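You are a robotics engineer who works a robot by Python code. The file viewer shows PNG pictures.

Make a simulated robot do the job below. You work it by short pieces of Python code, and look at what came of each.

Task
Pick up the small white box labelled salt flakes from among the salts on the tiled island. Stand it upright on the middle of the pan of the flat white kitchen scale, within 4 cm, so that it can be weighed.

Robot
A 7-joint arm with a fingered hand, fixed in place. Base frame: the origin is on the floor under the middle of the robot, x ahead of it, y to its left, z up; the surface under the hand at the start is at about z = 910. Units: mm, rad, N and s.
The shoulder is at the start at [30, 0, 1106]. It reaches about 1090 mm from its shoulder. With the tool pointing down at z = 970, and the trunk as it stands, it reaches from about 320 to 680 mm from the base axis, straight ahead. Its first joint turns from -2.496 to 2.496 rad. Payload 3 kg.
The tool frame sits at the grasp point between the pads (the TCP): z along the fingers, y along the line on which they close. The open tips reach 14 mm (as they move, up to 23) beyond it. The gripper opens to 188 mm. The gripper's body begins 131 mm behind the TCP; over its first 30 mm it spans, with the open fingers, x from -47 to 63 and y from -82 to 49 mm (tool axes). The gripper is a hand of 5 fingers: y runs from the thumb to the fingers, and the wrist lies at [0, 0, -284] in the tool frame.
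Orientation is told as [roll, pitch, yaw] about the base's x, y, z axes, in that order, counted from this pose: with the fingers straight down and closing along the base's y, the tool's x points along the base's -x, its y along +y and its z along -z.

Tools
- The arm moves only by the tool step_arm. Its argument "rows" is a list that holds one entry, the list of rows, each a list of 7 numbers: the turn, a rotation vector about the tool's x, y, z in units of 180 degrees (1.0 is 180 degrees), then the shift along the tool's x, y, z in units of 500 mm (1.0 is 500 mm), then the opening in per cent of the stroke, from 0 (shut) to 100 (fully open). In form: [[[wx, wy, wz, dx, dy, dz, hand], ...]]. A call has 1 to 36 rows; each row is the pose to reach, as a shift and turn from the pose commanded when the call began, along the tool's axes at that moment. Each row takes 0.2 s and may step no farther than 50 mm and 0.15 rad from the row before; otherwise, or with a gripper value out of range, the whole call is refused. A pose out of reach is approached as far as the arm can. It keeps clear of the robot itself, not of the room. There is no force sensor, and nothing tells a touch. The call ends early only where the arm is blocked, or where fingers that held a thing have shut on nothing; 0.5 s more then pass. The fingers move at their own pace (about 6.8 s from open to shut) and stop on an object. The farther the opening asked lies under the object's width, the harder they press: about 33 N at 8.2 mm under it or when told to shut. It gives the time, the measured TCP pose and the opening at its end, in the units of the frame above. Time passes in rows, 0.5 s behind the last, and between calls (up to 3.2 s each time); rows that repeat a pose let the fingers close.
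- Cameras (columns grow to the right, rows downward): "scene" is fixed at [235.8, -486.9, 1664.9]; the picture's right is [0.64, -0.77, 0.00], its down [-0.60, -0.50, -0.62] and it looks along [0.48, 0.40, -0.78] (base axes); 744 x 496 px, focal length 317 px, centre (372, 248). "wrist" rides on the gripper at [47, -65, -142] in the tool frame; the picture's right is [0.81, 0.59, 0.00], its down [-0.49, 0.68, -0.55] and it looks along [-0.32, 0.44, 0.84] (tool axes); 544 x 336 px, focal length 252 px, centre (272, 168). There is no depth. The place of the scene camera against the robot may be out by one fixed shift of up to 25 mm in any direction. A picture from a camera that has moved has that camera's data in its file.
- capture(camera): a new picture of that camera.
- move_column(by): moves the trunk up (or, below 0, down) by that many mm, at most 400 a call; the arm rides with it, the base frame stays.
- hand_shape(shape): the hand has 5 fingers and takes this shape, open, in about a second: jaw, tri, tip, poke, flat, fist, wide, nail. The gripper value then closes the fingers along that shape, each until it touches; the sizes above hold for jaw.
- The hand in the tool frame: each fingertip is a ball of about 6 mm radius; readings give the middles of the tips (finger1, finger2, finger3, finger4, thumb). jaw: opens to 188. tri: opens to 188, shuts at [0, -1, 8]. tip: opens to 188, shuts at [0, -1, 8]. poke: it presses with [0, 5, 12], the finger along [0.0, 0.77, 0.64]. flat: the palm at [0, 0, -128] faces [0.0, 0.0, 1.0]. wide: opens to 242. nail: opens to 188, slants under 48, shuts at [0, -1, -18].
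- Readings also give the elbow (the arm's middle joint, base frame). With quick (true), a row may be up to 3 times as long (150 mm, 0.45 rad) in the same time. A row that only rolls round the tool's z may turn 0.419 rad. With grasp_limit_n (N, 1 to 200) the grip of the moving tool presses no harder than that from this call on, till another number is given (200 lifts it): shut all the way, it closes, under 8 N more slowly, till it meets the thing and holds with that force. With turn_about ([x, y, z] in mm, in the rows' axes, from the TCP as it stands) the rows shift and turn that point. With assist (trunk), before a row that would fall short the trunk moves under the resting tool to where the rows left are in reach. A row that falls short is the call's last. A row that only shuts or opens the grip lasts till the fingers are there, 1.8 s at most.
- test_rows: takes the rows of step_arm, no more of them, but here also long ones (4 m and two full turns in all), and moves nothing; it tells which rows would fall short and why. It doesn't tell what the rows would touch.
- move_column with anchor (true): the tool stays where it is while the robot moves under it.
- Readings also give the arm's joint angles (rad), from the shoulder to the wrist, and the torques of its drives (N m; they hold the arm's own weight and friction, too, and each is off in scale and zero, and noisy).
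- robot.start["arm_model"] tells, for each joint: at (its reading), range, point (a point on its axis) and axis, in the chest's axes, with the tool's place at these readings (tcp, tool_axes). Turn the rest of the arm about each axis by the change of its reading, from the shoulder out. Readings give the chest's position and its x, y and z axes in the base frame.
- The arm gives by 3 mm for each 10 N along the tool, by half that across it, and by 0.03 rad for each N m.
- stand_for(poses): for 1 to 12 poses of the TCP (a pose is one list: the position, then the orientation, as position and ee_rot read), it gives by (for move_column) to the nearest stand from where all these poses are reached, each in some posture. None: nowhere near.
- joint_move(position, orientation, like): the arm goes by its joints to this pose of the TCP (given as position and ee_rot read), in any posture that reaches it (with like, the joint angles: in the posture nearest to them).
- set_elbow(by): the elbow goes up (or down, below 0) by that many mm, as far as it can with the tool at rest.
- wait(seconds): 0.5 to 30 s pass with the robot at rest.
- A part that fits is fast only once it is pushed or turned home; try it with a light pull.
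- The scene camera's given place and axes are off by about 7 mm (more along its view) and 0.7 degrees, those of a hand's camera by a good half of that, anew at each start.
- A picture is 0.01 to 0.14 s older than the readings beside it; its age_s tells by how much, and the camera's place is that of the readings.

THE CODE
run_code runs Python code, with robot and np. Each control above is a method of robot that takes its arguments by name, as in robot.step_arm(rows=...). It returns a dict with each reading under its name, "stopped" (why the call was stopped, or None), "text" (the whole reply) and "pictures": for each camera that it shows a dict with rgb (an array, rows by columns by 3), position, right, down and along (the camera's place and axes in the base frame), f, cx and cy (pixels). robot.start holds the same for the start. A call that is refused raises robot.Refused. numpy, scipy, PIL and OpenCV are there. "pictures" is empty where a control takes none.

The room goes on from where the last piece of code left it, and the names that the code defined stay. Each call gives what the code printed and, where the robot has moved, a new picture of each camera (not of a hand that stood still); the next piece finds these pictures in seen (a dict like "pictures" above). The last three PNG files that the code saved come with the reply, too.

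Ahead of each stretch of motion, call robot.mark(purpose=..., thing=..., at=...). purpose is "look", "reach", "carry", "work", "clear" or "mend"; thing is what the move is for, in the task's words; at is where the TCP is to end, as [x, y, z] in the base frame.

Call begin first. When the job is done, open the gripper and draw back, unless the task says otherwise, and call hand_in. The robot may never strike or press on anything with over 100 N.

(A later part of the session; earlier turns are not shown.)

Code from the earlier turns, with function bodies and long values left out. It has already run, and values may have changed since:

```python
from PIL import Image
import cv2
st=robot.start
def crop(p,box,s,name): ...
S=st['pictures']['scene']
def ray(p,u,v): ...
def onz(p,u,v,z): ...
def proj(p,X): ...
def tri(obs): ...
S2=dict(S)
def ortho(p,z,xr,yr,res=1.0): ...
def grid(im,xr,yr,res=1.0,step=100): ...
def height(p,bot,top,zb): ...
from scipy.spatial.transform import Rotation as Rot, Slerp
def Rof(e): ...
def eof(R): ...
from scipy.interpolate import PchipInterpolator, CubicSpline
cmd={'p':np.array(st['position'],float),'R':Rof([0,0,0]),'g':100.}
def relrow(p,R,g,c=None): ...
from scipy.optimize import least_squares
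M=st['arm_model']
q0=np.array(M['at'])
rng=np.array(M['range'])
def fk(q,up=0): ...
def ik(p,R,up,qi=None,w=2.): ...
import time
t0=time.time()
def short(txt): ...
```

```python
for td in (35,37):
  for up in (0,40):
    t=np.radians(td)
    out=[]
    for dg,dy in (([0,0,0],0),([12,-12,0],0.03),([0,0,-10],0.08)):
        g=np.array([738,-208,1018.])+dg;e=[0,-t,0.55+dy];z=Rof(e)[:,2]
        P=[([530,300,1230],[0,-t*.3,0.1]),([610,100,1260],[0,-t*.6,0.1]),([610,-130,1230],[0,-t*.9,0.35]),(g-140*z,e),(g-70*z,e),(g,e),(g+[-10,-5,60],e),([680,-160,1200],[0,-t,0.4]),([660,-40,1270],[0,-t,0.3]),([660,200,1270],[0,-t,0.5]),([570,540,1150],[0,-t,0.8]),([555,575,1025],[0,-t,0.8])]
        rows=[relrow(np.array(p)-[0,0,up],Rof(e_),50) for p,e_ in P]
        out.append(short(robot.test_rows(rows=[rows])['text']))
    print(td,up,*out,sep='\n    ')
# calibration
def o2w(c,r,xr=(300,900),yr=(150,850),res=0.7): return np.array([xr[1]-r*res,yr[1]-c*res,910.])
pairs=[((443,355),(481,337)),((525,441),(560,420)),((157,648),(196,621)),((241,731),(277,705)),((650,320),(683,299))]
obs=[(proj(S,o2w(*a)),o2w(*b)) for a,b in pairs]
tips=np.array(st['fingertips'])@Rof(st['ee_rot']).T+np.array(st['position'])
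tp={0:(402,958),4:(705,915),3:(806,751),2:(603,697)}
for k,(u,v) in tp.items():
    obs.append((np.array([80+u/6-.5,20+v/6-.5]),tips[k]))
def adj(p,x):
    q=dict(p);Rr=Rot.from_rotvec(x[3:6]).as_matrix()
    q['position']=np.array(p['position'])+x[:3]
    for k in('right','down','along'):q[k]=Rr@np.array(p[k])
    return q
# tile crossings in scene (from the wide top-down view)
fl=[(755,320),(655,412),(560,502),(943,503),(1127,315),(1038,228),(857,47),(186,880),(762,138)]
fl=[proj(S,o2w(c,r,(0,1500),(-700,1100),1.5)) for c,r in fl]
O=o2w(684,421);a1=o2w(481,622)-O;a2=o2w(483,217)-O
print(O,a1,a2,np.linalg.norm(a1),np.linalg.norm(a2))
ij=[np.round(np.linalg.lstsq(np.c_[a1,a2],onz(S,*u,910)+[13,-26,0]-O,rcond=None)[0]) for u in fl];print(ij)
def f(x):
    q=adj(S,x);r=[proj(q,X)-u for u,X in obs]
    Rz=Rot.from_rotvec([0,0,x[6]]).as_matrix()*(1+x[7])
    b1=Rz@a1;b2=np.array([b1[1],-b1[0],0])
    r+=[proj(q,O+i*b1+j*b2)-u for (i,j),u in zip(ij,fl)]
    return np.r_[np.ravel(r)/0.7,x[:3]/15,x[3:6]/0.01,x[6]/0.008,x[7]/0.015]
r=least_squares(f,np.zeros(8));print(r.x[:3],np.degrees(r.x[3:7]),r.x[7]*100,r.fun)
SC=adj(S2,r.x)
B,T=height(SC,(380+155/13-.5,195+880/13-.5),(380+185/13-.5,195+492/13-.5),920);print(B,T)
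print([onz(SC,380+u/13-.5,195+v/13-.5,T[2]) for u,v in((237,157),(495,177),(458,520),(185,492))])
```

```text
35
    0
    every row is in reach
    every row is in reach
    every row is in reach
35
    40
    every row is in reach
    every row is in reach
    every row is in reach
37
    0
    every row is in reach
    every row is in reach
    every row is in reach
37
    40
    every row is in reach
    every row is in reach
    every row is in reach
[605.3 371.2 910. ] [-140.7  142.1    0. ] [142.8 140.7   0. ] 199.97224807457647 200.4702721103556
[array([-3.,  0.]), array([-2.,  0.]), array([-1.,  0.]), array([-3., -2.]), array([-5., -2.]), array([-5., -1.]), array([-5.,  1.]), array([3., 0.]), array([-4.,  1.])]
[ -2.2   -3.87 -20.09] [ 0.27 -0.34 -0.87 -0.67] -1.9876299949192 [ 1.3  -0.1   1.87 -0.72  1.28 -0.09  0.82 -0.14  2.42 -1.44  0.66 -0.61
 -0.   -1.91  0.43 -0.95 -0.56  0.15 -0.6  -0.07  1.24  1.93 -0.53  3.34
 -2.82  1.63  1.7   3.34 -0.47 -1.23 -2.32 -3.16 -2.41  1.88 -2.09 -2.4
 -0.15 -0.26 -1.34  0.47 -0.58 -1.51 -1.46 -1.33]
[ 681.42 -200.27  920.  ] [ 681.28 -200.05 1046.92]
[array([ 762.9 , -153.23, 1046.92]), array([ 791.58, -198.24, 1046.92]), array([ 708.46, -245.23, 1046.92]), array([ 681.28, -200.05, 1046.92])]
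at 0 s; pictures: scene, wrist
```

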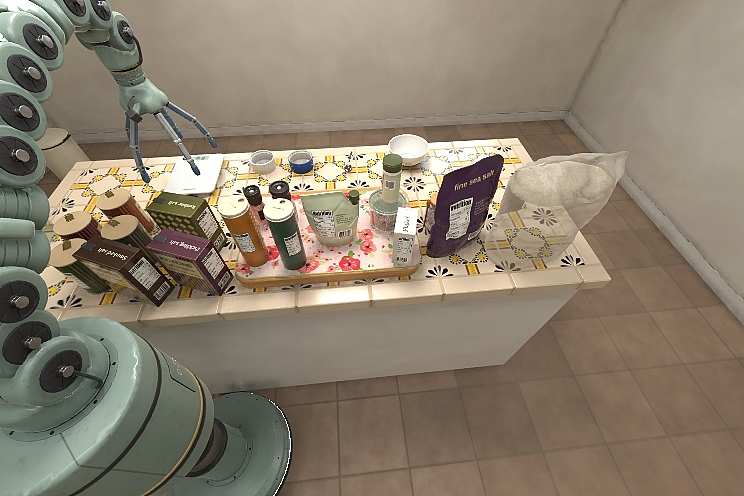

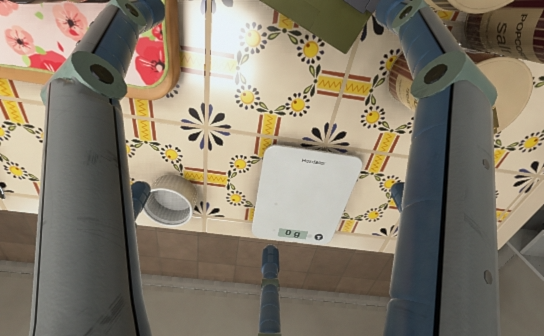

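```python
robot.mark(purpose='reach',thing='small white box labelled salt flakes',at=[736,-199,1015])
r=robot.hand_shape(shape='tri');print(r['text'])
```

```text
time: 0.9
position: [464.9, 362.7, 1150.3]
ee_rot: [-0.002, 0.0, 0.0]
finger_gap: 187.8
shape: tri
fingertips: [[137.7, -45.6, -18.1], [59.0, 80.9, 8.0], [-58.2, 80.6, 7.4], [-136.4, -44.9, -17.5], [-0.5, -99.3, 7.7]]
joint angles: [-0.59, 0.305, -0.066, 0.112, 0.082, 0.592, -0.86]
joint torques: [0.3, -14.47, 0.98, -3.68, 0.04, 0.24, 0.03]
elbow: [311.4, 226.8, 1485.2]
trunk travel left (down, up): [-215.0, 275.0]
chest position: [0.9, -0.6, 1191.6]
chest axes: [[1.0, 0.0, 0.0], [0.0, 1.0, 0.0], [0.0, 0.0, 1.0]]
at 1 s; pictures: scene, wrist
```

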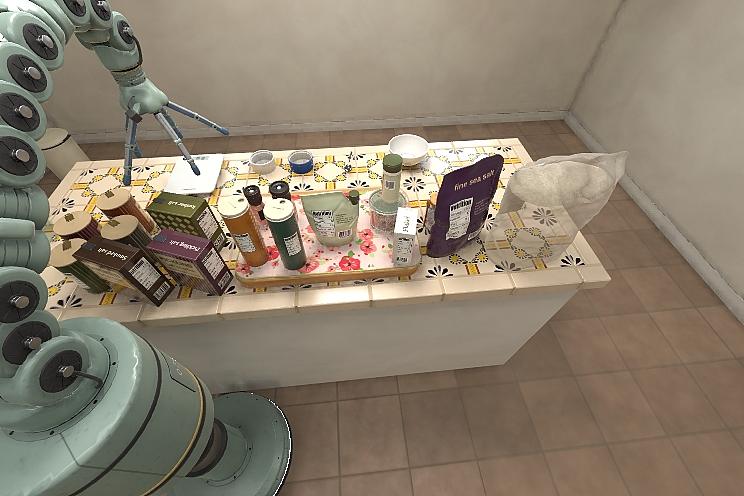

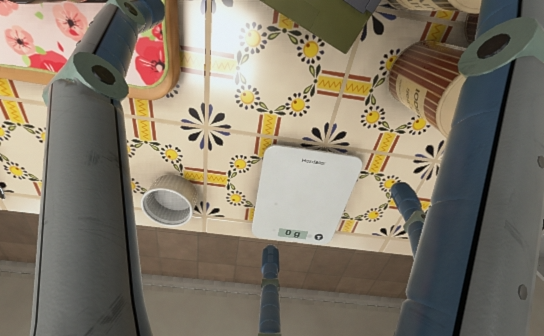

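```python
def path(way,step=38.,astep=0.11,ease=True,nmin=3):
    # way: list of (p, euler, grip); smooth curve from the commanded pose
    pts=[np.r_[cmd['p'],eof(cmd['R']),cmd['g']]]+[np.r_[p,e,g] for p,e,g in way]
    pts=np.array(pts,float)
    seg=[max(np.linalg.norm(b[:3]-a[:3])/step,np.linalg.norm(b[3:6]-a[3:6])/astep,1e-3) for a,b in zip(pts,pts[1:])]
    s=np.r_[0,np.cumsum(seg)]
    F=PchipInterpolator(s,pts)
    n=max(nmin,int(np.ceil(s[-1]))+(2 if ease else 0))
    w=np.ones(n)
    if ease and n>=4: w[[0,-1]]=0.35;w[[1,-2]]=0.7
    u=np.cumsum(w)/w.sum()*s[-1]
    return F(u)
def rows_of(P): return [relrow(x[:3],Rof(x[3:6]),float(np.clip(x[6],0,100))) for x in P]
def go(P,**k):
    r=robot.step_arm(rows=[rows_of(P)],**k)
    if r['stopped'] is None: cmd.update(p=P[-1][:3].copy(),R=Rof(P[-1][3:6]),g=float(P[-1][6]))
    else: cmd.update(p=np.array(r['position'],float),R=Rof(r['ee_rot']),g=float(P[-1][6]))
    print(r['stopped']);print(r['text']);return r
T35=np.radians(35)
P=path([([530,270,1222],[0,-T35*.3,0.1],85),([600,70,1245],[0,-T35*.7,0.25],68),([622,-110,1232],[0,-T35*.95,0.41],58),([640,-228,1180],[0,-T35,0.51],58)])
print(len(P));tr=robot.test_rows(rows=[rows_of(P)])['text'];print(tr)
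if tr.startswith('every'):
    r=go(P)
```

```text
20
every row is in reach
fingertips at the last pose, as now bent (base frame): [[555.0, -327.0, 1117.0], [562.0, -179.0, 1140.0], [646.0, -131.0, 1208.0], [751.0, -217.0, 1274.0], [692.0, -313.0, 1174.0]]
None
time: 5.4
position: [641.5, -227.2, 1178.4]
ee_rot: [-0.005, -0.609, 0.512]
finger_gap: 108.2
shape: tri
fingertips: [[138.2, -44.5, -18.8], [35.7, 49.1, 6.6], [-35.6, 49.5, 7.6], [-137.3, -45.1, -17.6], [0.5, -60.7, 7.3]]
joint angles: [-0.159, 0.307, 0.487, 0.04, 0.054, 0.538, -2.834]
joint torques: [0.2, -10.71, -5.65, -4.24, 1.05, 0.06, 0.12]
elbow: [324.5, -182.3, 1436.5]
joints allow a turn about the tool's z of: [5.76, -0.175]
trunk travel left (down, up): [-215.0, 275.0]
chest position: [0.8, -0.6, 1191.6]
chest axes: [[1.0, 0.0, 0.0001], [0.0, 1.0, 0.0], [-0.0001, 0.0, 1.0]]
at 5 s; pictures: scene, wrist
```

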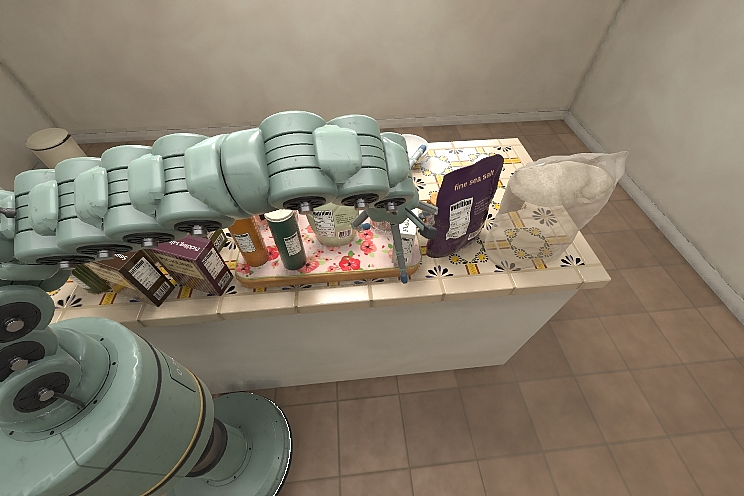

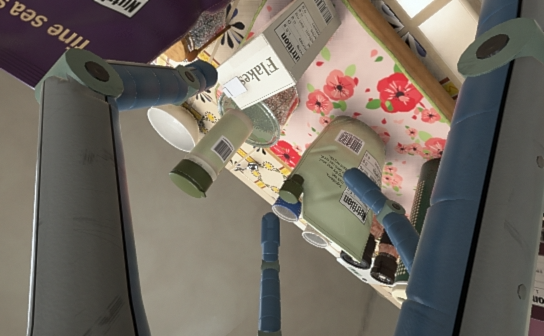

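```python
W1=seen['wrist'];S1=seen['scene'];r1=r
print({a:b for a,b in W1.items() if a!='rgb'})
crop(W1,(200,0,360,130),7,'a.png')
crop(S1,(340,130,520,300),6,'b.png')
```

```text
{'position': array([ 570.1, -343.5, 1268.9]), 'right': array([-0.86,  0.19, -0.47]), 'down': array([-0.25,  0.64,  0.73]), 'along': array([ 0.43,  0.74, -0.51]), 'f': 252.3, 'cx': 272.0, 'cy': 168.0, 'age_s': 0.039}
at 5 s; pictures: a.png, b.png
```

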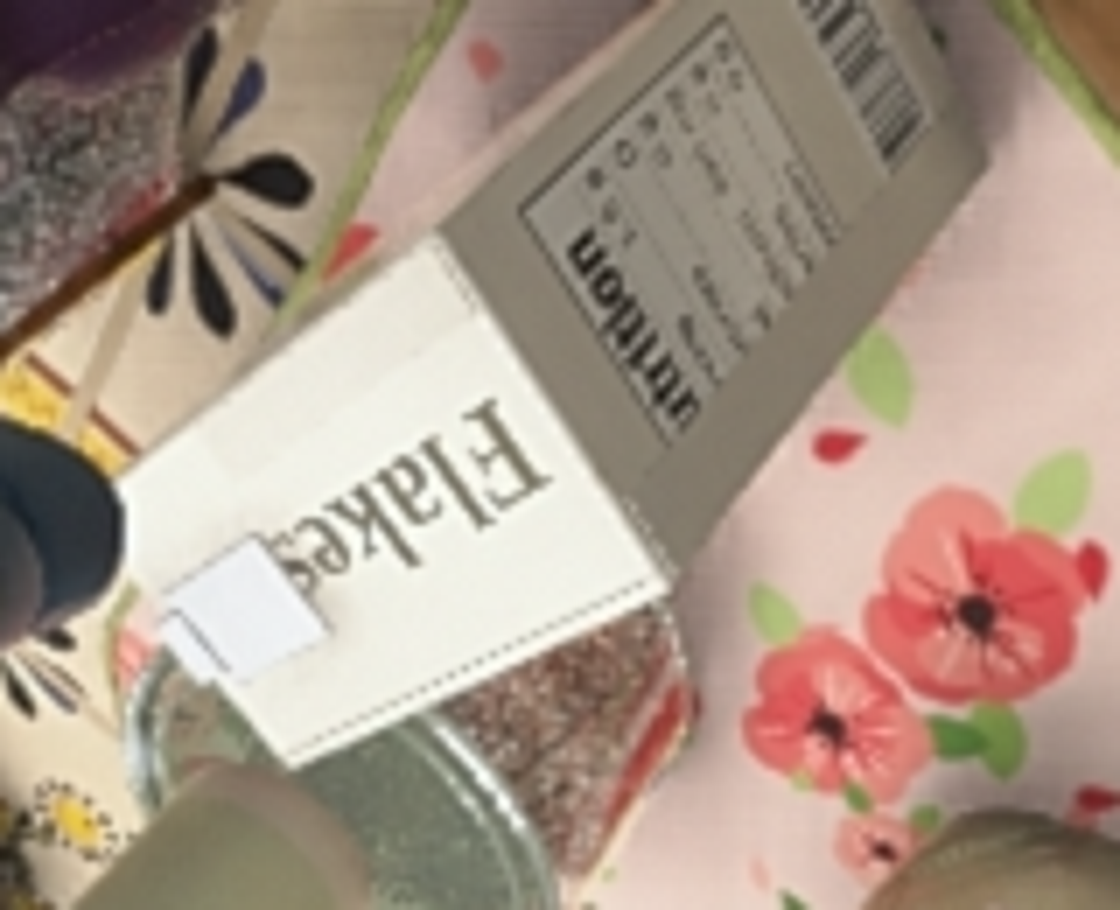

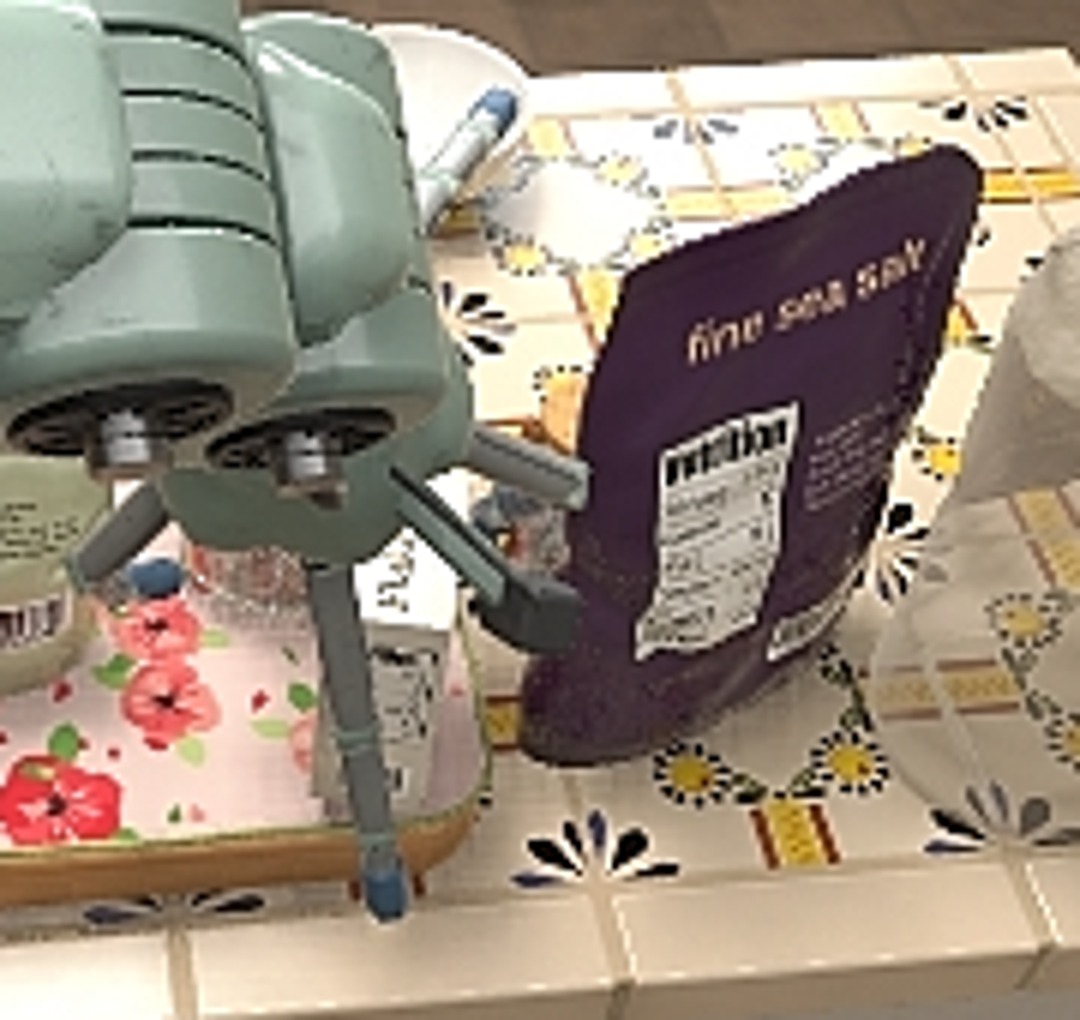

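```python
wp=lambda u,v:(200+u/7,v/7)
cw={'NR':wp(440,232),'NL':wp(668,590),'FL':wp(290,770),'BL':wp(988,160)}
sp=lambda u,v:(380+u/13-.5,195+v/13-.5)
cs={'FL':sp(237,157),'FR':sp(495,177),'NR':sp(458,520),'NL':sp(185,492),'BL':sp(155,880),'BR':sp(392,903)}
for k in cw: print(k,tri([(W1,*cw[k]),(SC,*cs[k])]))
for zb in (912,918,924,930):
    B,T=height(W1,cw['BL'],cw['NL'],zb);c={k:onz(W1,*cw[k],T[2]) for k in('NR','NL','FL')}
    print(zb,B,T,c,np.linalg.norm(c['NR']-c['NL']),np.linalg.norm(c['FL']-c['NL']),np.arctan2(*(c['FL']-c['NL'])[1::-1]),np.arctan2(*(c['NL']-c['NR'])[1::-1])-np.pi/2,(c['NR']+c['FL'])/2)
print('tile',onz(W1,*wp(195,178),910),O-3*a1*0+0, [O+i*a1+j*a2 for i,j in((-3,-1),(-3,-2))])
print('flower',tri([(W1,*wp(975,615)),(SC,350+118/7-.5,140+748/7-.5)]),tri([(W1,*wp(828,725)),(SC,350+115/7-.5,140+660/7-.5)]))
print('bag corner',tri([(W1,35,87),(SC,340+630/6-.5,130+268/6-.5)]))
print('grinder top',tri([(W1,187,185),(SC,350+298/7-.5,140+137/7-.5)]))
tips1=np.array(r1['fingertips'])@Rof(r1['ee_rot']).T+np.array(r1['position'])
print(tips1,(proj(SC,tips1)+.5-[340,130])*6)
xr=(550,1000);yr=(-400,100)
Image.fromarray(grid(ortho(SC,910,xr,yr,0.6),xr,yr,0.6,50)).save('a.png')
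Image.fromarray(grid(ortho(W1,910,xr,yr,0.6),xr,yr,0.6,50)).save('b.png')
crop(W1,(0,0,544,336),2,'c.png')
```

```text
NR (array([ 781.24, -205.91,  957.71]), [np.float64(2.662078947932881), np.float64(2.662078947932895)])
NL (array([ 687.3 , -195.21, 1047.24]), [np.float64(6.002939673691505), np.float64(6.002939673691668)])
FL (array([ 741.63, -171.64, 1081.56]), [np.float64(7.170296672045099), np.float64(7.170296672045106)])
BL (array([ 686.51, -197.5 ,  911.5 ]), [np.float64(0.5886702010958051), np.float64(0.5886702010958051)])
912 [ 686.27 -198.34  912.  ] [ 685.89 -198.04 1059.7 ] {'NR': array([ 713.23, -249.16, 1059.7 ]), 'NL': array([ 685.89, -198.04, 1059.7 ]), 'FL': array([ 772.54, -148.55, 1059.7 ])} 57.971673378080105 99.78025281225379 0.518920652662791 0.4910954756187009 [ 742.88 -198.85 1059.7 ]
918 [ 684.32 -200.78  918.  ] [ 683.95 -200.48 1063.22] {'NR': array([ 710.83, -250.74, 1063.22]), 'NL': array([ 683.95, -200.48, 1063.22]), 'FL': array([ 769.13, -151.83, 1063.22])} 56.99708654628275 98.10280389974729 0.5189206526627912 0.49109547561870137 [ 739.98 -201.28 1063.22]
924 [ 682.36 -203.22  924.  ] [ 682.   -202.93 1066.73] {'NR': array([ 708.42, -252.33, 1066.73]), 'NL': array([ 682.  , -202.93, 1066.73]), 'FL': array([ 765.73, -155.1 , 1066.73])} 56.02249971448545 96.42535498724105 0.5189206526627915 0.4910954756187018 [ 737.08 -203.72 1066.73]
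930 [ 680.41 -205.66  930.  ] [ 680.05 -205.37 1070.25] {'NR': array([ 706.01, -253.91, 1070.25]), 'NL': array([ 680.05, -205.37, 1070.25]), 'FL': array([ 762.33, -158.38, 1070.25])} 55.04791288268803 94.74790607473463 0.5189206526627911 0.4910954756187005 [ 734.17 -206.15 1070.25]
tile [ 883.02 -193.    910.  ] [605.3 371.2 910. ] [array([ 884.6, -195.8,  910. ]), array([ 741.8, -336.5,  910. ])]
flower (array([ 684.4 , -105.01,  917.92]), [np.float64(2.2337901514583565), np.float64(2.2337901514583427)]) (array([716.04, -77.85, 928.78]), [np.float64(3.488143701023205), np.float64(3.488143701023258)])
bag corner (array([ 733.35, -288.43, 1233.83]), [np.float64(10.353572037599127), np.float64(10.35357203759916)])
grinder top (array([ 784.32, -116.91, 1173.82]), [np.float64(5.762092153825719), np.float64(5.7620921538258125)])
[[ 554.95 -326.78 1114.95]
 [ 595.35 -196.85 1152.36]
 [ 646.64 -167.58 1192.33]
 [ 752.84 -216.26 1271.56]
 [ 674.39 -278.39 1172.38]] [[417.22 881.3 ]
 [190.   556.55]
 [216.33 360.72]
 [522.68  81.51]
 [512.95 495.61]]
at 5 s; pictures: a.png, b.png, c.png
```

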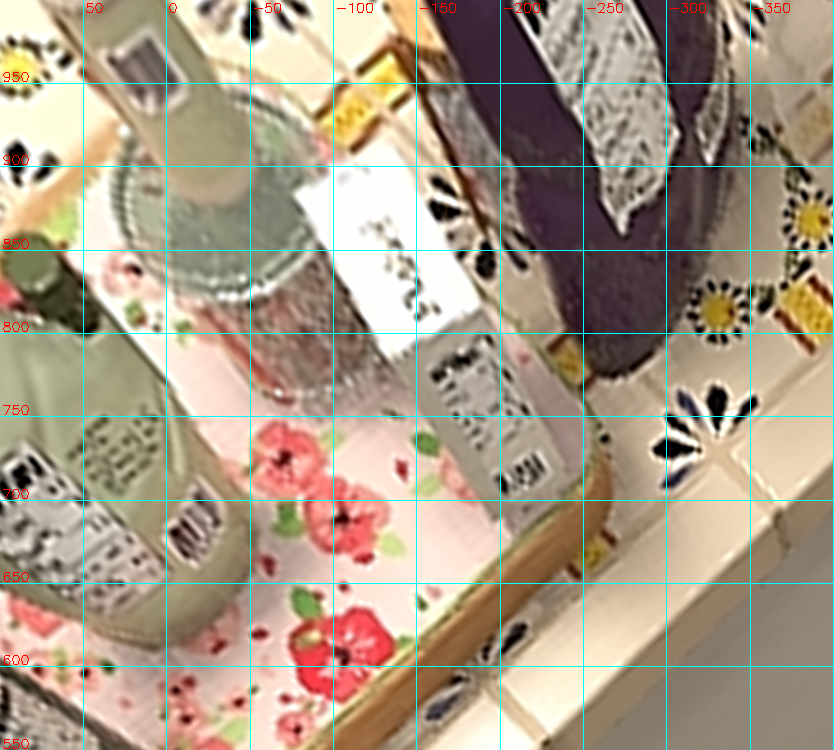

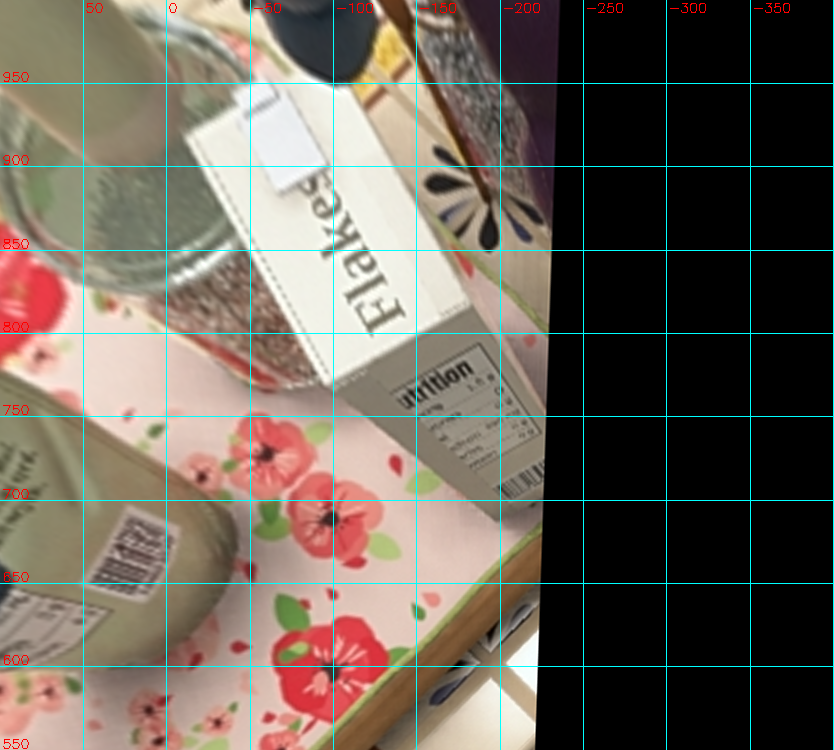

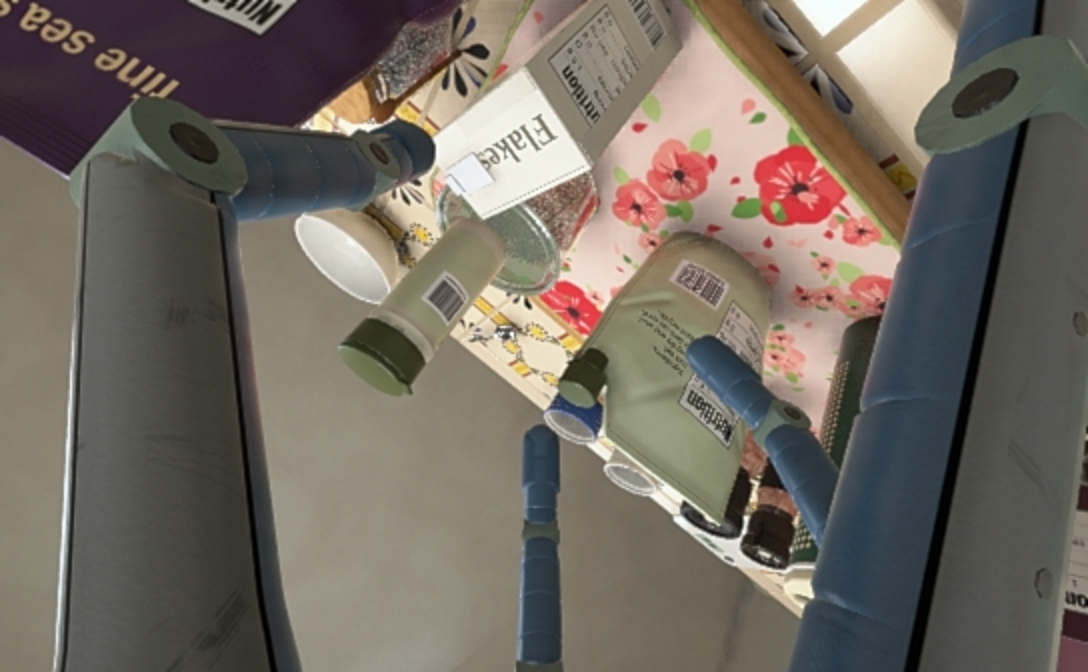

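```python
obs2=obs+[(np.array([340+387/6-.5,130+897/6-.5]),tips1[0]),(np.array([340+165/6-.5,130+576/6-.5]),tips1[1]),(np.array([340+498/6-.5,130+103/6-.5]),tips1[3])]
def und(p,u,k):
    c=np.array([p['cx'],p['cy']]);d=(np.array(u)-c)/p['f'];return c+d*p['f']*(1+k*(d@d))
def f(x):
    q=adj(S,x);q['f']=S['f']*(1+x[7]);r=[proj(q,X)-und(S,u,x[6]) for u,X in obs2]
    r+=[proj(q,O+i*a1+j*a2)-und(S,u,x[6]) for (i,j),u in zip(ij,fl)]
    return np.r_[np.ravel(r)/0.7,x[:3]/15,x[3:6]/0.01,x[6]/0.05,x[7]/0.015]
rr=least_squares(f,np.zeros(8));print(rr.x[:3],np.degrees(rr.x[3:6]),rr.x[6:]*100,rr.fun)
SC=adj(S2,rr.x);SC['f']=S['f']*(1+rr.x[7]);KS=rr.x[6];us=lambda u:und(S,u,KS)
for k in cw: print(k,tri([(W1,*cw[k]),(SC,*us(cs[k]))]))
B,T=height(SC,us(cs['BL']),us(cs['NL']),918);print(B,T,[onz(SC,*us(cs[k]),T[2]) for k in('FL','FR','NR','NL')])
C=np.array([739,-201,0.]);yw=0.51;ax=np.array([np.cos(yw),np.sin(yw),0]);lt=np.array([-np.sin(yw),np.cos(yw),0])
loc=lambda X:np.array([(X-C)@ax,(X-C)@lt,X[2]])
X,e_=tri([(W1,90,122),(SC,*us((340+630/6-.5,130+268/6-.5)))]);print('bag corner',X,loc(X),e_)
X,e_=tri([(W1,187,185),(SC,*us((350+298/7-.5,140+137/7-.5)))]);print('shaker top',X,loc(X),e_)
for u in ((630,268),(585,400),(565,560),(522,720)):
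    o,d=ray(SC,*us((340+u[0]/6-.5,130+u[1]/6-.5)))
    print('bag edge',[loc(o+d*((C-o)@ax+a)/(d@ax)) for a in (-10,20,50)])
for u in ((150,67),(190,27)):
    o,d=ray(W1,*u)
    print('bag edge w',[loc(o+d*((C-o)@ax+a)/(d@ax)) for a in (-10,20,50)])
print('flower',tri([(W1,*wp(975,615)),(SC,*us((350+118/7-.5,140+748/7-.5)))]),tri([(W1,*wp(828,725)),(SC,*us((350+115/7-.5,140+660/7-.5)))]))
G=C+[0,0,1018]+3*lt-6*ax;RG=Rof([0,-T35,yw])
print(G,[loc(G+RG@np.array(t)) for t in r1['fingertips']], loc(np.array(r1['position'])))
```

```text
[ 1.38 -8.94 -9.31] [-0.28 -0.46 -0.59] [2.58 0.31] [-0.23 -0.54  0.16 -1.25  2.48 -0.92  2.14 -1.2   0.06 -1.68  2.16 -0.03
 -0.81 -1.08 -0.35  0.16  0.22  1.31  0.04 -1.22  0.39 -2.05  0.21 -0.13
 -0.12 -0.51  0.94  1.35 -1.88  2.77 -0.96  3.68  1.58  4.82 -0.38 -0.32
 -2.76 -3.22 -2.28  2.56 -1.99 -3.06  0.09 -0.6  -0.62 -0.48 -0.8  -1.04
  0.52  0.21]
NR (array([ 709.5 , -253.16, 1062.17]), [np.float64(2.8615516610462133), np.float64(2.861551661046171)])
NL (array([ 669.48, -217.76, 1082.13]), [np.float64(4.310806607978172), np.float64(4.310806607978449)])
FL (array([ 732.81, -184.27, 1096.96]), [np.float64(2.703338343991508), np.float64(2.703338343991805)])
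BL (array([ 674.41, -214.96,  947.36]), [np.float64(2.078401548791687), np.float64(2.0784015487917538)])
[ 691.93 -205.64  918.  ] [ 691.16 -204.44 1046.98] [array([ 773.31, -156.83, 1046.98]), array([ 803.07, -201.98, 1046.98]), array([ 719.31, -249.84, 1046.98]), array([ 691.16, -204.44, 1046.98])]
bag corner [ 768.2  -263.07 1215.69] [  -4.82  -68.42 1215.69] [np.float64(7.326709760861772), np.float64(7.326709760861923)]
shaker top [ 789.67 -117.35 1174.85] [  85.06   48.27 1174.85] [np.float64(1.1845216623326569), np.float64(1.1845216623326353)]
bag edge [array([ -10.  ,  -75.22, 1219.47]), array([  20.  ,  -78.52, 1196.59]), array([  50.  ,  -81.81, 1173.72])]
bag edge [array([ -10.  ,  -69.77, 1155.05]), array([  20.  ,  -72.78, 1128.79]), array([  50.  ,  -75.79, 1102.54])]
bag edge [array([ -10.  ,  -76.22, 1065.9 ]), array([  20.  ,  -79.57, 1034.97]), array([  50.  ,  -82.93, 1004.03])]
bag edge [array([-10.  , -73.68, 956.12]), array([ 20.  , -76.9 , 919.43]), array([ 50.  , -80.12, 882.74])]
bag edge w [array([ -10.  ,  -65.74, 1153.6 ]), array([  20.  ,  -69.2 , 1136.89]), array([  50.  ,  -72.65, 1120.18])]
bag edge w [array([ -10.  ,  -72.38, 1095.23]), array([  20.  ,  -76.8 , 1070.06]), array([  50.  ,  -81.22, 1044.88])]
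flower (array([ 674.02, -126.49,  948.73]), [np.float64(2.5507859675016653), np.float64(2.550785967501529)]) (array([ 703.2 , -101.3 ,  959.48]), [np.float64(2.708874626092489), np.float64(2.7088746260924816)])
[ 732.3  -201.31 1018.  ] [array([-129.99,  -41.5 ,  954.13]), array([-31.46,  52.1 , 992.12]), array([  27.52,   52.5 , 1032.19]), array([  96.37,  -42.1 , 1111.17]), array([  -2.22,  -57.7 , 1011.73])] [ -97.88   24.73 1178.4 ]
at 5 s; pictures: none, as the robot has not moved
```

```python
R1=Rof(r1['ee_rot']);p1=np.array(r1['position'])
for u in ((97,70),(190,76)):
    o,d=ray(W1,*u);o=R1.T@(o-p1);d=R1.T@d;print('thumb joint',o+d*(6-o[0])/d[0])
G=C+[0,0,1016]+4.5*lt-10*ax
robot.mark(purpose='reach',thing='small white box labelled salt flakes',at=[float(a) for a in G])
eg=[0,-T35,yw]
print(robot.test_rows(rows=[rows_of(path([(G-80*RG[:,2],eg,48),(G,eg,48)],step=25))])['text'])
P=path([(G-80*RG[:,2],eg,48)],step=28)
r=go(P)
```

```text
thumb joint [  6.   -80.46 -81.25]
thumb joint [  6.   -66.88 -39.29]
every row is in reach
fingertips at the last pose, as now bent (base frame): [[642.0, -301.0, 952.0], [682.0, -172.0, 990.0], [733.0, -143.0, 1031.0], [839.0, -191.0, 1110.0], [761.0, -253.0, 1011.0]]
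None
time: 7.2
position: [687.8, -222.6, 1082.6]
ee_rot: [0.003, -0.615, 0.512]
finger_gap: 89.6
shape: tri
fingertips: [[136.2, -43.5, -15.0], [29.9, 41.4, 6.7], [-29.2, 41.4, 7.6], [-131.8, -43.2, -13.0], [0.5, -51.5, 7.8]]
joint angles: [-0.075, 0.398, 0.442, 0.052, 0.302, 0.483, -2.894]
joint torques: [-0.29, -12.63, -3.2, -4.02, 1.14, 0.19, 0.02]
elbow: [364.8, -187.9, 1372.3]
joints allow a turn about the tool's z of: [5.76, -0.524]
trunk travel left (down, up): [-215.0, 275.0]
chest position: [0.9, -0.7, 1191.6]
chest axes: [[1.0, 0.0, 0.0], [0.0, 1.0, 0.0001], [0.0, -0.0001, 1.0]]
at 7 s; pictures: scene, wrist
```

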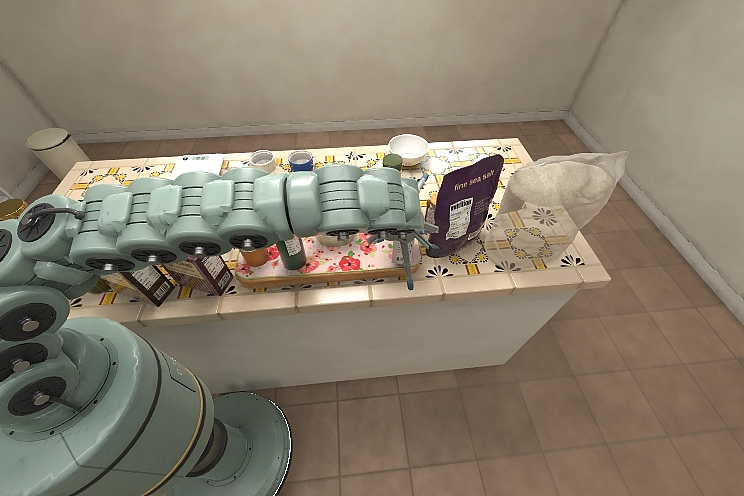

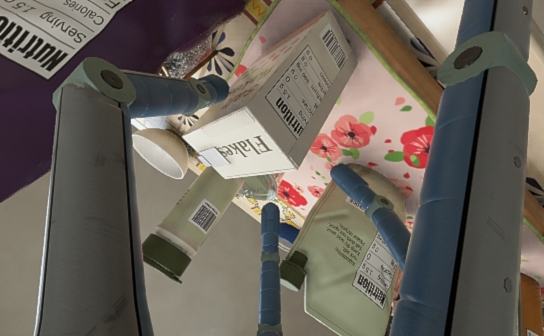

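```python
W2=seen['wrist'];r2=r
crop(W2,(170,0,380,190),6,'a.png')
crop(seen['scene'],(360,140,520,300),6,'b.png')
```

```text
at 7 s; pictures: a.png, b.png
```

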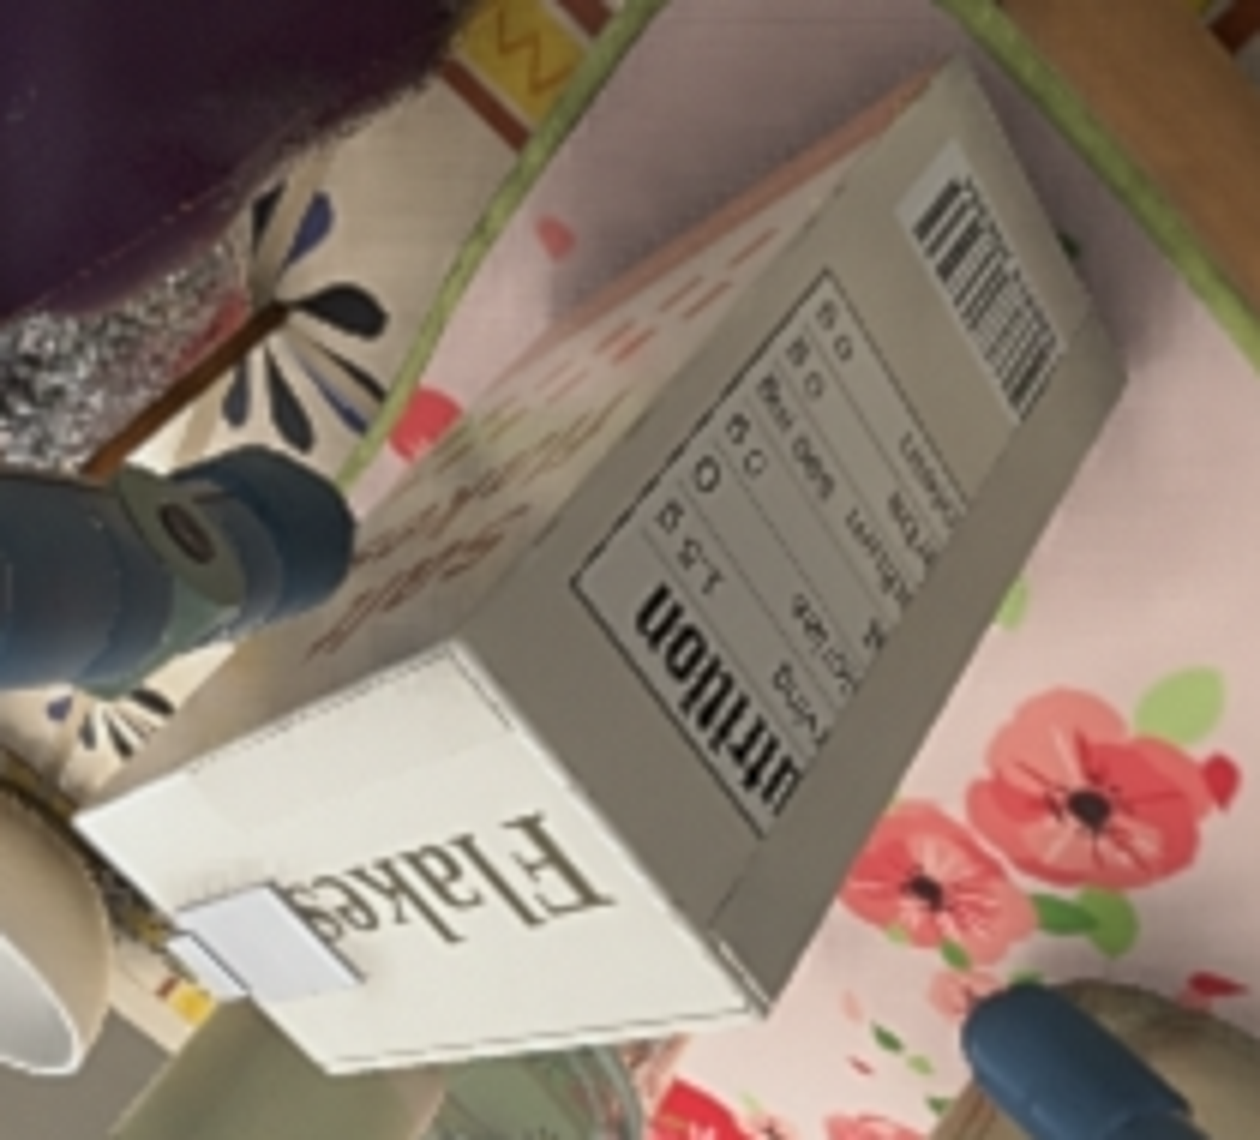

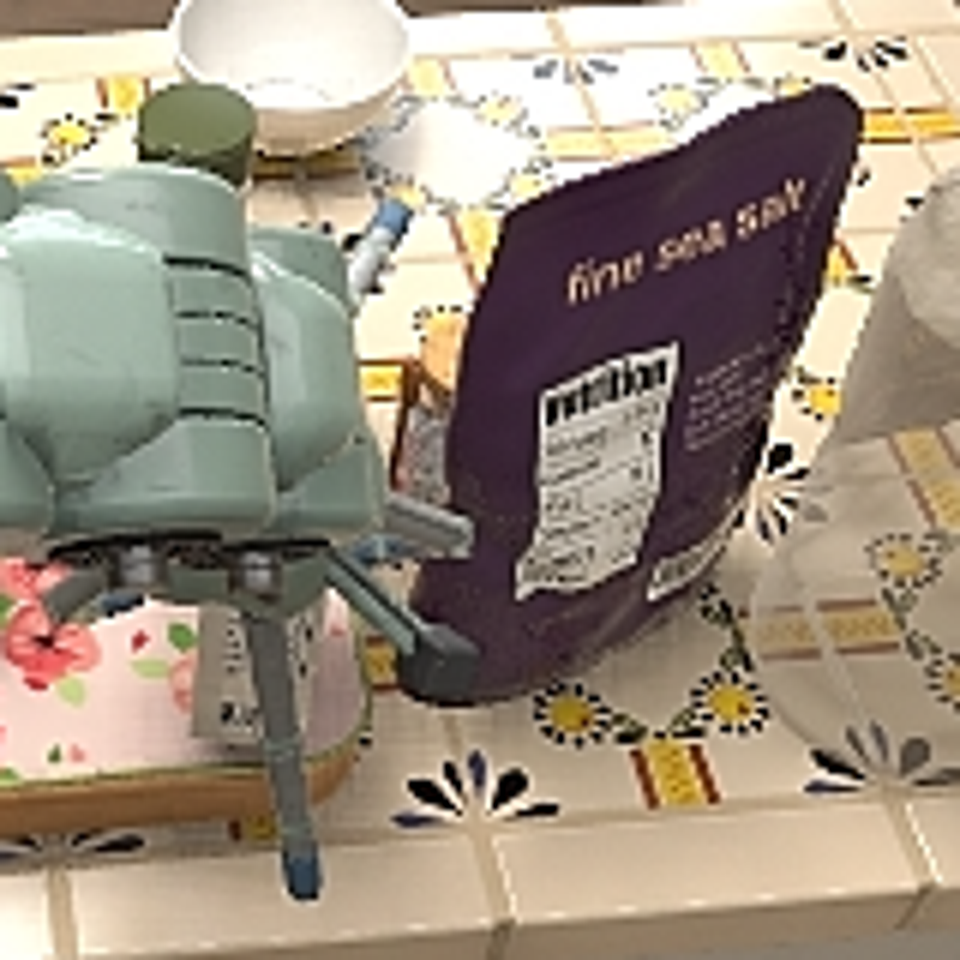

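```python
wp2=lambda u,v:(170+u/6,v/6)
cw2={'NR':wp2(452,640),'NL':wp2(768,1018),'FL':wp2(328,1074),'FR':wp2(75,820),'BL':wp2(1128,378),'BR':wp2(962,55)}
for k in cw: X,e_=tri([(W1,*cw[k]),(W2,*cw2[k])]);print(k,X,loc(X),e_)
def corners(x):
    cx,cy,yaw,L,Wd,zb,zt=x[:7];a=np.array([np.cos(yaw),np.sin(yaw),0])*L/2;l=np.array([-np.sin(yaw),np.cos(yaw),0])*Wd/2
    t=np.array([cx,cy,zt]);b=np.array([cx,cy,zb])
    return dict(NR=t-a-l,NL=t-a+l,FL=t+a+l,FR=t+a-l,BL=b-a+l,BR=b-a-l,BFR=b+a-l,BFL=b+a+l)
def f(x):
    c=corners(x);A=adj(W1,np.r_[0,0,0,x[7:10]]);B=adj(W2,np.r_[0,0,0,x[10:13]])
    return np.r_[np.ravel([proj(A,c[k])-cw[k] for k in cw]+[proj(B,c[k])-cw2[k] for k in cw2])/0.6,x[7:13]/0.007,(x[5]-918)/6]
rb=least_squares(f,np.r_[739,-201,.51,97,56,918,1060,np.zeros(6)]);print(rb.x[:7],np.degrees(rb.x[7:]),rb.fun)
BX=rb.x[:7];print({k:loc(v) for k,v in corners(BX).items()})
print('bag label corner',[ (loc(X),e_) for X,e_ in [tri([(W1,130,17),(W2,47,80)])]])
for u in ((0,201),(50,172),(190,50),(245,10)):
    o,d=ray(W2,*u)
    print('bag edge w',[loc(o+d*((C-o)@ax+a)/(d@ax)) for a in (-10,20,50)])
print(loc(np.array(r2['position'])))
```

```text
NR [ 691.57 -263.39 1091.3 ] [ -71.86  -31.3  1091.3 ] [np.float64(0.04252760809594739), np.float64(0.04252760809604869)]
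NL [ 669.11 -218.46 1088.92] [ -69.52   18.88 1088.92] [np.float64(0.5397992334577449), np.float64(0.5397992334578167)]
FL [ 743.13 -176.42 1089.65] [  15.61   19.43 1089.65] [np.float64(0.3608865876410568), np.float64(0.360886587641367)]
BL [ 666.72 -222.68  971.68] [-73.67  16.37 971.68] [np.float64(0.1306520538380835), np.float64(0.13065205383812922)]
[ 724.94 -212.44    0.51   89.98   52.6   945.85 1081.53] [ 0.11  0.06  0.3  -0.7   0.14 -0.23] [-1.57  0.94  0.36  0.88 -0.83 -0.11  1.93 -1.13  1.68 -0.87 -1.12  0.08
  0.67 -0.1   0.02  0.13 -0.48  0.36 -0.6  -0.3   0.27  0.16  0.75 -1.73
  0.36 -0.58  4.64]
{'NR': array([ -62.73,  -29.62, 1081.53]), 'NL': array([ -62.96,   22.98, 1081.53]), 'FL': array([  27.02,   23.37, 1081.53]), 'FR': array([  27.25,  -29.23, 1081.53]), 'BL': array([-62.96,  22.98, 945.85]), 'BR': array([-62.73, -29.62, 945.85]), 'BFR': array([ 27.25, -29.23, 945.85]), 'BFL': array([ 27.02,  23.37, 945.85])}
bag label corner [(array([   8.57, -104.57, 1124.62]), [np.float64(1.053338673535017), np.float64(1.0533386735350816)])]
bag edge w [array([ -10.  ,  -70.56, 1183.05]), array([  20. ,  -72.6, 1185. ]), array([  50.  ,  -74.64, 1186.95])]
bag edge w [array([ -10.  ,  -66.98, 1162.46]), array([  20.  ,  -68.37, 1160.64]), array([  50.  ,  -69.75, 1158.82])]
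bag edge w [array([ -10.  ,  -70.59, 1048.83]), array([  20.  ,  -72.63, 1026.24]), array([  50.  ,  -74.68, 1003.64])]
bag edge w [array([-10.  , -68.43, 976.16]), array([ 20.  , -70.08, 940.27]), array([ 50.  , -71.74, 904.38])]
[ -55.23    6.14 1082.6 ]
at 7 s; pictures: none, as the robot has not moved
```

```python
def refine(pa,pb,ua,z,half=28,srch=22,res=0.8):
    X=onz(pa,*ua,z)
    xr=(X[0]-half,X[0]+half);yr=(X[1]-half,X[1]+half)
    A=ortho(pa,z,xr,yr,res);B=ortho(pb,z,(xr[0]-srch,xr[1]+srch),(yr[0]-srch,yr[1]+srch),res)
    m=cv2.matchTemplate(B,A,cv2.TM_CCOEFF_NORMED);_,sc,_,l=cv2.minMaxLoc(m)
    X2=X+np.array([srch-l[1]*res,srch-l[0]*res,0])
    return proj(pb,X2),sc
feat={'tile1':(wp(280,180),910,14),'tile2':(wp(200,290),910,14),'tile3':(wp(243,92),910,12),'fl1':(wp(975,615),950,18),'fl2':(wp(828,725),950,14),'pet':(wp(483,60),950,7),'leaf':(wp(1090,570),950,10),'fl3':((394,94),950,14),'tile4':((415,18),910,12),'tile5':((398,22),910,9)}
FM={}
for k,(u,z,h) in feat.items():
    u2,sc=refine(W1,W2,u,z,h,14,0.3);FM[k]=(u,u2)
    X,e_=tri([(W1,*u),(W2,*u2)]);print(k,np.array(u),u2,round(sc,2),X,round(e_[0],2))
xr=(550,1000);yr=(-400,100)
Image.fromarray(grid(ortho(W2,910,xr,yr,0.6),xr,yr,0.6,50)).save('a.png')
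crop(W2,(0,0,544,336),2,'b.png')
crop(S2,(220,240,440,320),6,'c.png')
```

```text
tile1 [240.    25.71] [228.95  51.89] 0.99 [ 845.07 -198.29  924.37] 1.0
tile2 [228.57  41.43] [216.32  67.5 ] 0.87 [ 884.82 -169.06  917.42] 0.87
tile3 [234.71  13.14] [221.98  37.39] 0.93 [ 850.26 -215.87  922.65] 1.0
fl1 [339.29  87.86] [351.32 134.9 ] 0.99 [ 669.7  -135.78  966.3 ] 0.06
fl2 [318.29 103.57] [324.34 148.22] 0.98 [ 702.47 -103.35  965.53] 0.28
pet [269.     8.57] [262.24  39.45] 0.99 [ 758.28 -237.69  968.89] 0.6
leaf [355.71  81.43] [373.06 130.16] 0.99 [ 647.96 -148.    965.93] 0.04
fl3 [394  94] [422.86 148.74] 0.48 [ 599.29 -134.78  964.68] 0.25
tile4 [415  18] [441.07  37.97] 0.75 [ 610.23 -141.08  749.77] 0.76
tile5 [398  22] [431.15  59.93] 0.83 [ 614.46 -204.3   924.99] 0.52
at 7 s; pictures: a.png, b.png, c.png
```

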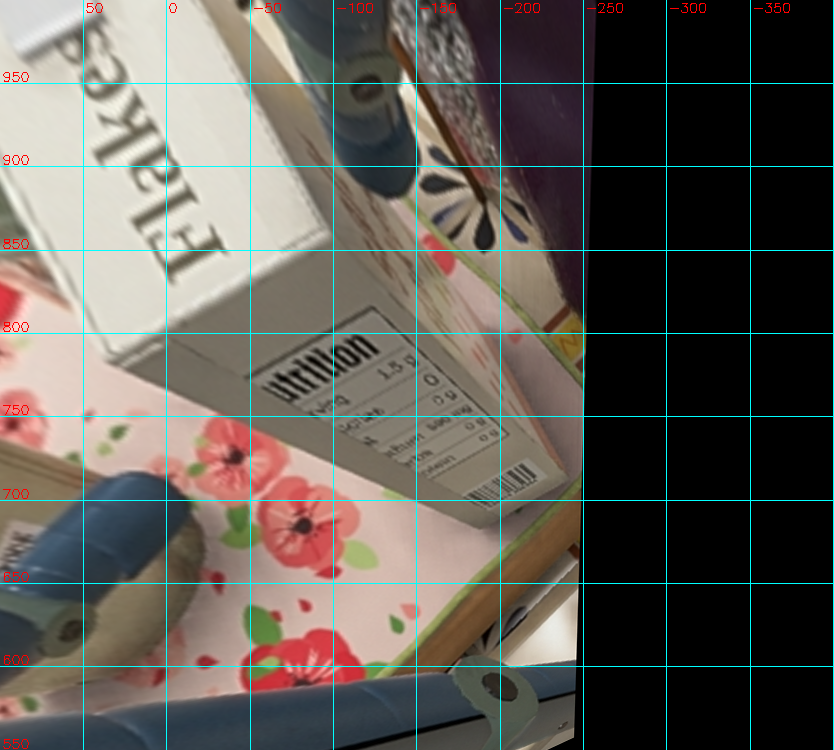

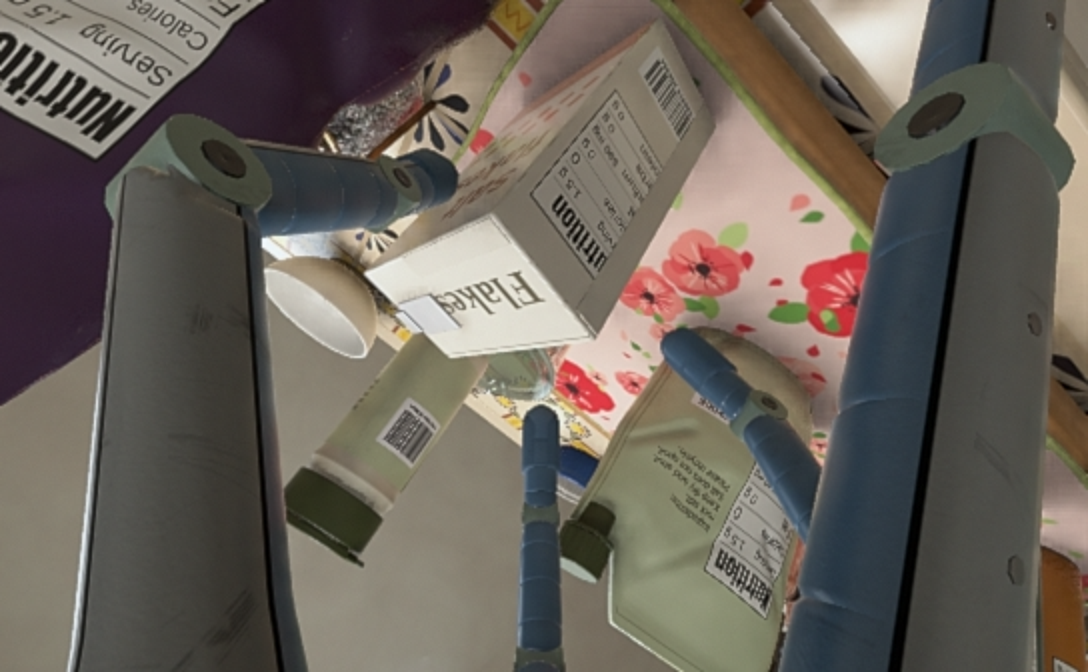

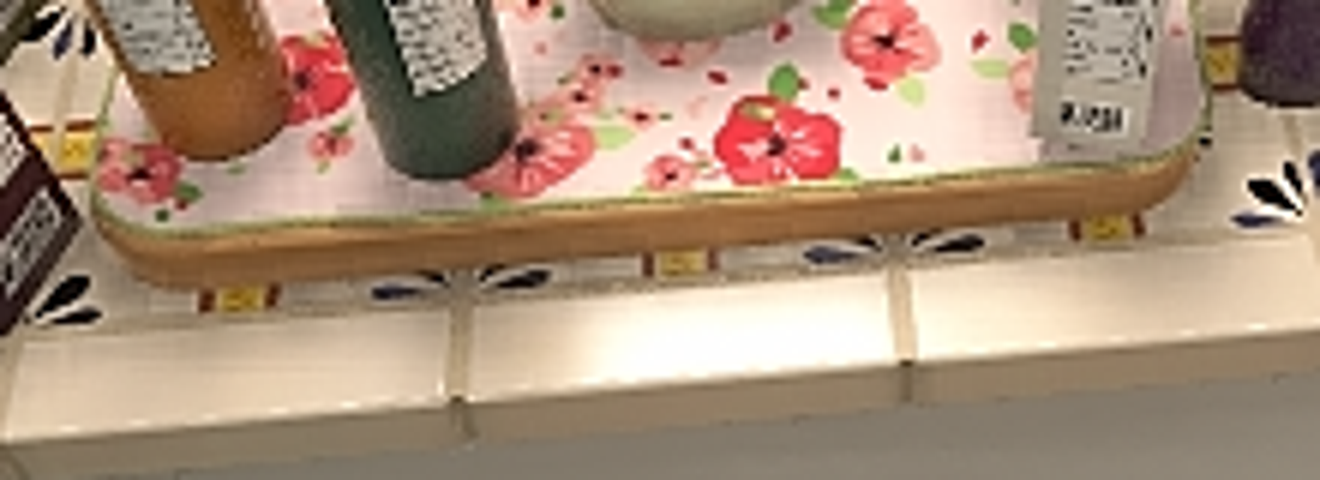

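```python
def f(x):
    c=corners(x);A=adj(W1,np.r_[x[13:16],x[7:10]]);B=adj(W2,np.r_[x[16:19],x[10:13]])
    r=[proj(A,c[k])-cw[k] for k in cw]+[proj(B,c[k])-cw2[k] for k in cw2]
    for k in('tile1','tile2','tile3'): r.append(proj(B,onz(A,*FM[k][0],x[19]))-FM[k][1])
    for k in('fl1','fl2','pet','leaf'): r.append(proj(B,onz(A,*FM[k][0],x[5]))-FM[k][1])
    return np.r_[np.ravel(r)/0.6,x[7:13]/0.006,x[13:19]/1.5,(x[19]-910)/4]
rb=least_squares(f,np.r_[739,-201,.51,97,56,950,1080,np.zeros(12),910]);print(rb.x[:7],np.degrees(rb.x[7:13]),rb.x[13:],rb.fun)
BX=rb.x[:7];Cb=np.array([BX[0],BX[1],0]);print(loc(Cb))
G=Cb+[0,0,BX[6]-42]+3.3*lt-4*ax;print(G,loc(G))
assert np.linalg.norm(loc(G)-[-27,-1.4,1044])<6
robot.mark(purpose='reach',thing='small white box labelled salt flakes',at=[float(a) for a in G])
P=path([(G,eg,48)],step=24)
P=np.vstack([P,np.r_[G,eg,0],np.r_[G,eg,0]])
r=go(P,grasp_limit_n=20)
```

```text
[ 721.07 -216.6     0.52   87.61   50.49  957.36 1086.09] [-0.11  0.03  0.07 -0.24 -0.1  -0.05] [ -0.06   0.55   0.27   0.06  -0.55  -0.38 910.73] [-0.87  0.82  0.68 -0.51 -0.11 -0.16  0.87  0.41  1.22 -0.11 -1.01  0.33
  0.37 -0.51 -0.26  0.47  0.01  0.17 -0.81 -1.03  0.01 -0.52  0.12  0.59
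  0.1  -0.28  0.1   0.09 -0.08  0.31 -0.03  0.31  0.12  0.17 -0.31  0.07
  0.21 -0.7  -0.3  -0.14 -0.04  0.37  0.18  0.04 -0.37 -0.25  0.18]
[-23.26  -4.86   0.  ]
[ 715.97 -215.67 1044.09] [ -27.26   -1.56 1044.09]
None
time: 11.1
position: [714.5, -213.7, 1043.4]
ee_rot: [0.001, -0.613, 0.51]
finger_gap: 52.7
shape: tri
fingertips: [[114.5, -37.0, 0.7], [15.3, 21.5, 7.2], [-15.8, 22.7, 7.4], [-111.8, -36.5, 1.2], [-0.4, -34.9, 7.0]]
joint angles: [-0.026, 0.447, 0.393, 0.037, 0.428, 0.469, -2.875]
joint torques: [1.24, -15.94, -1.33, -6.24, 1.26, -0.59, 0.1]
elbow: [393.6, -184.8, 1336.6]
joints allow a turn about the tool's z of: [5.76, -0.524]
trunk travel left (down, up): [-215.0, 275.0]
chest position: [1.0, -0.6, 1191.6]
chest axes: [[1.0, 0.0, -0.0001], [0.0, 1.0, 0.0], [0.0001, 0.0, 1.0]]
at 11 s; pictures: scene, wrist
```

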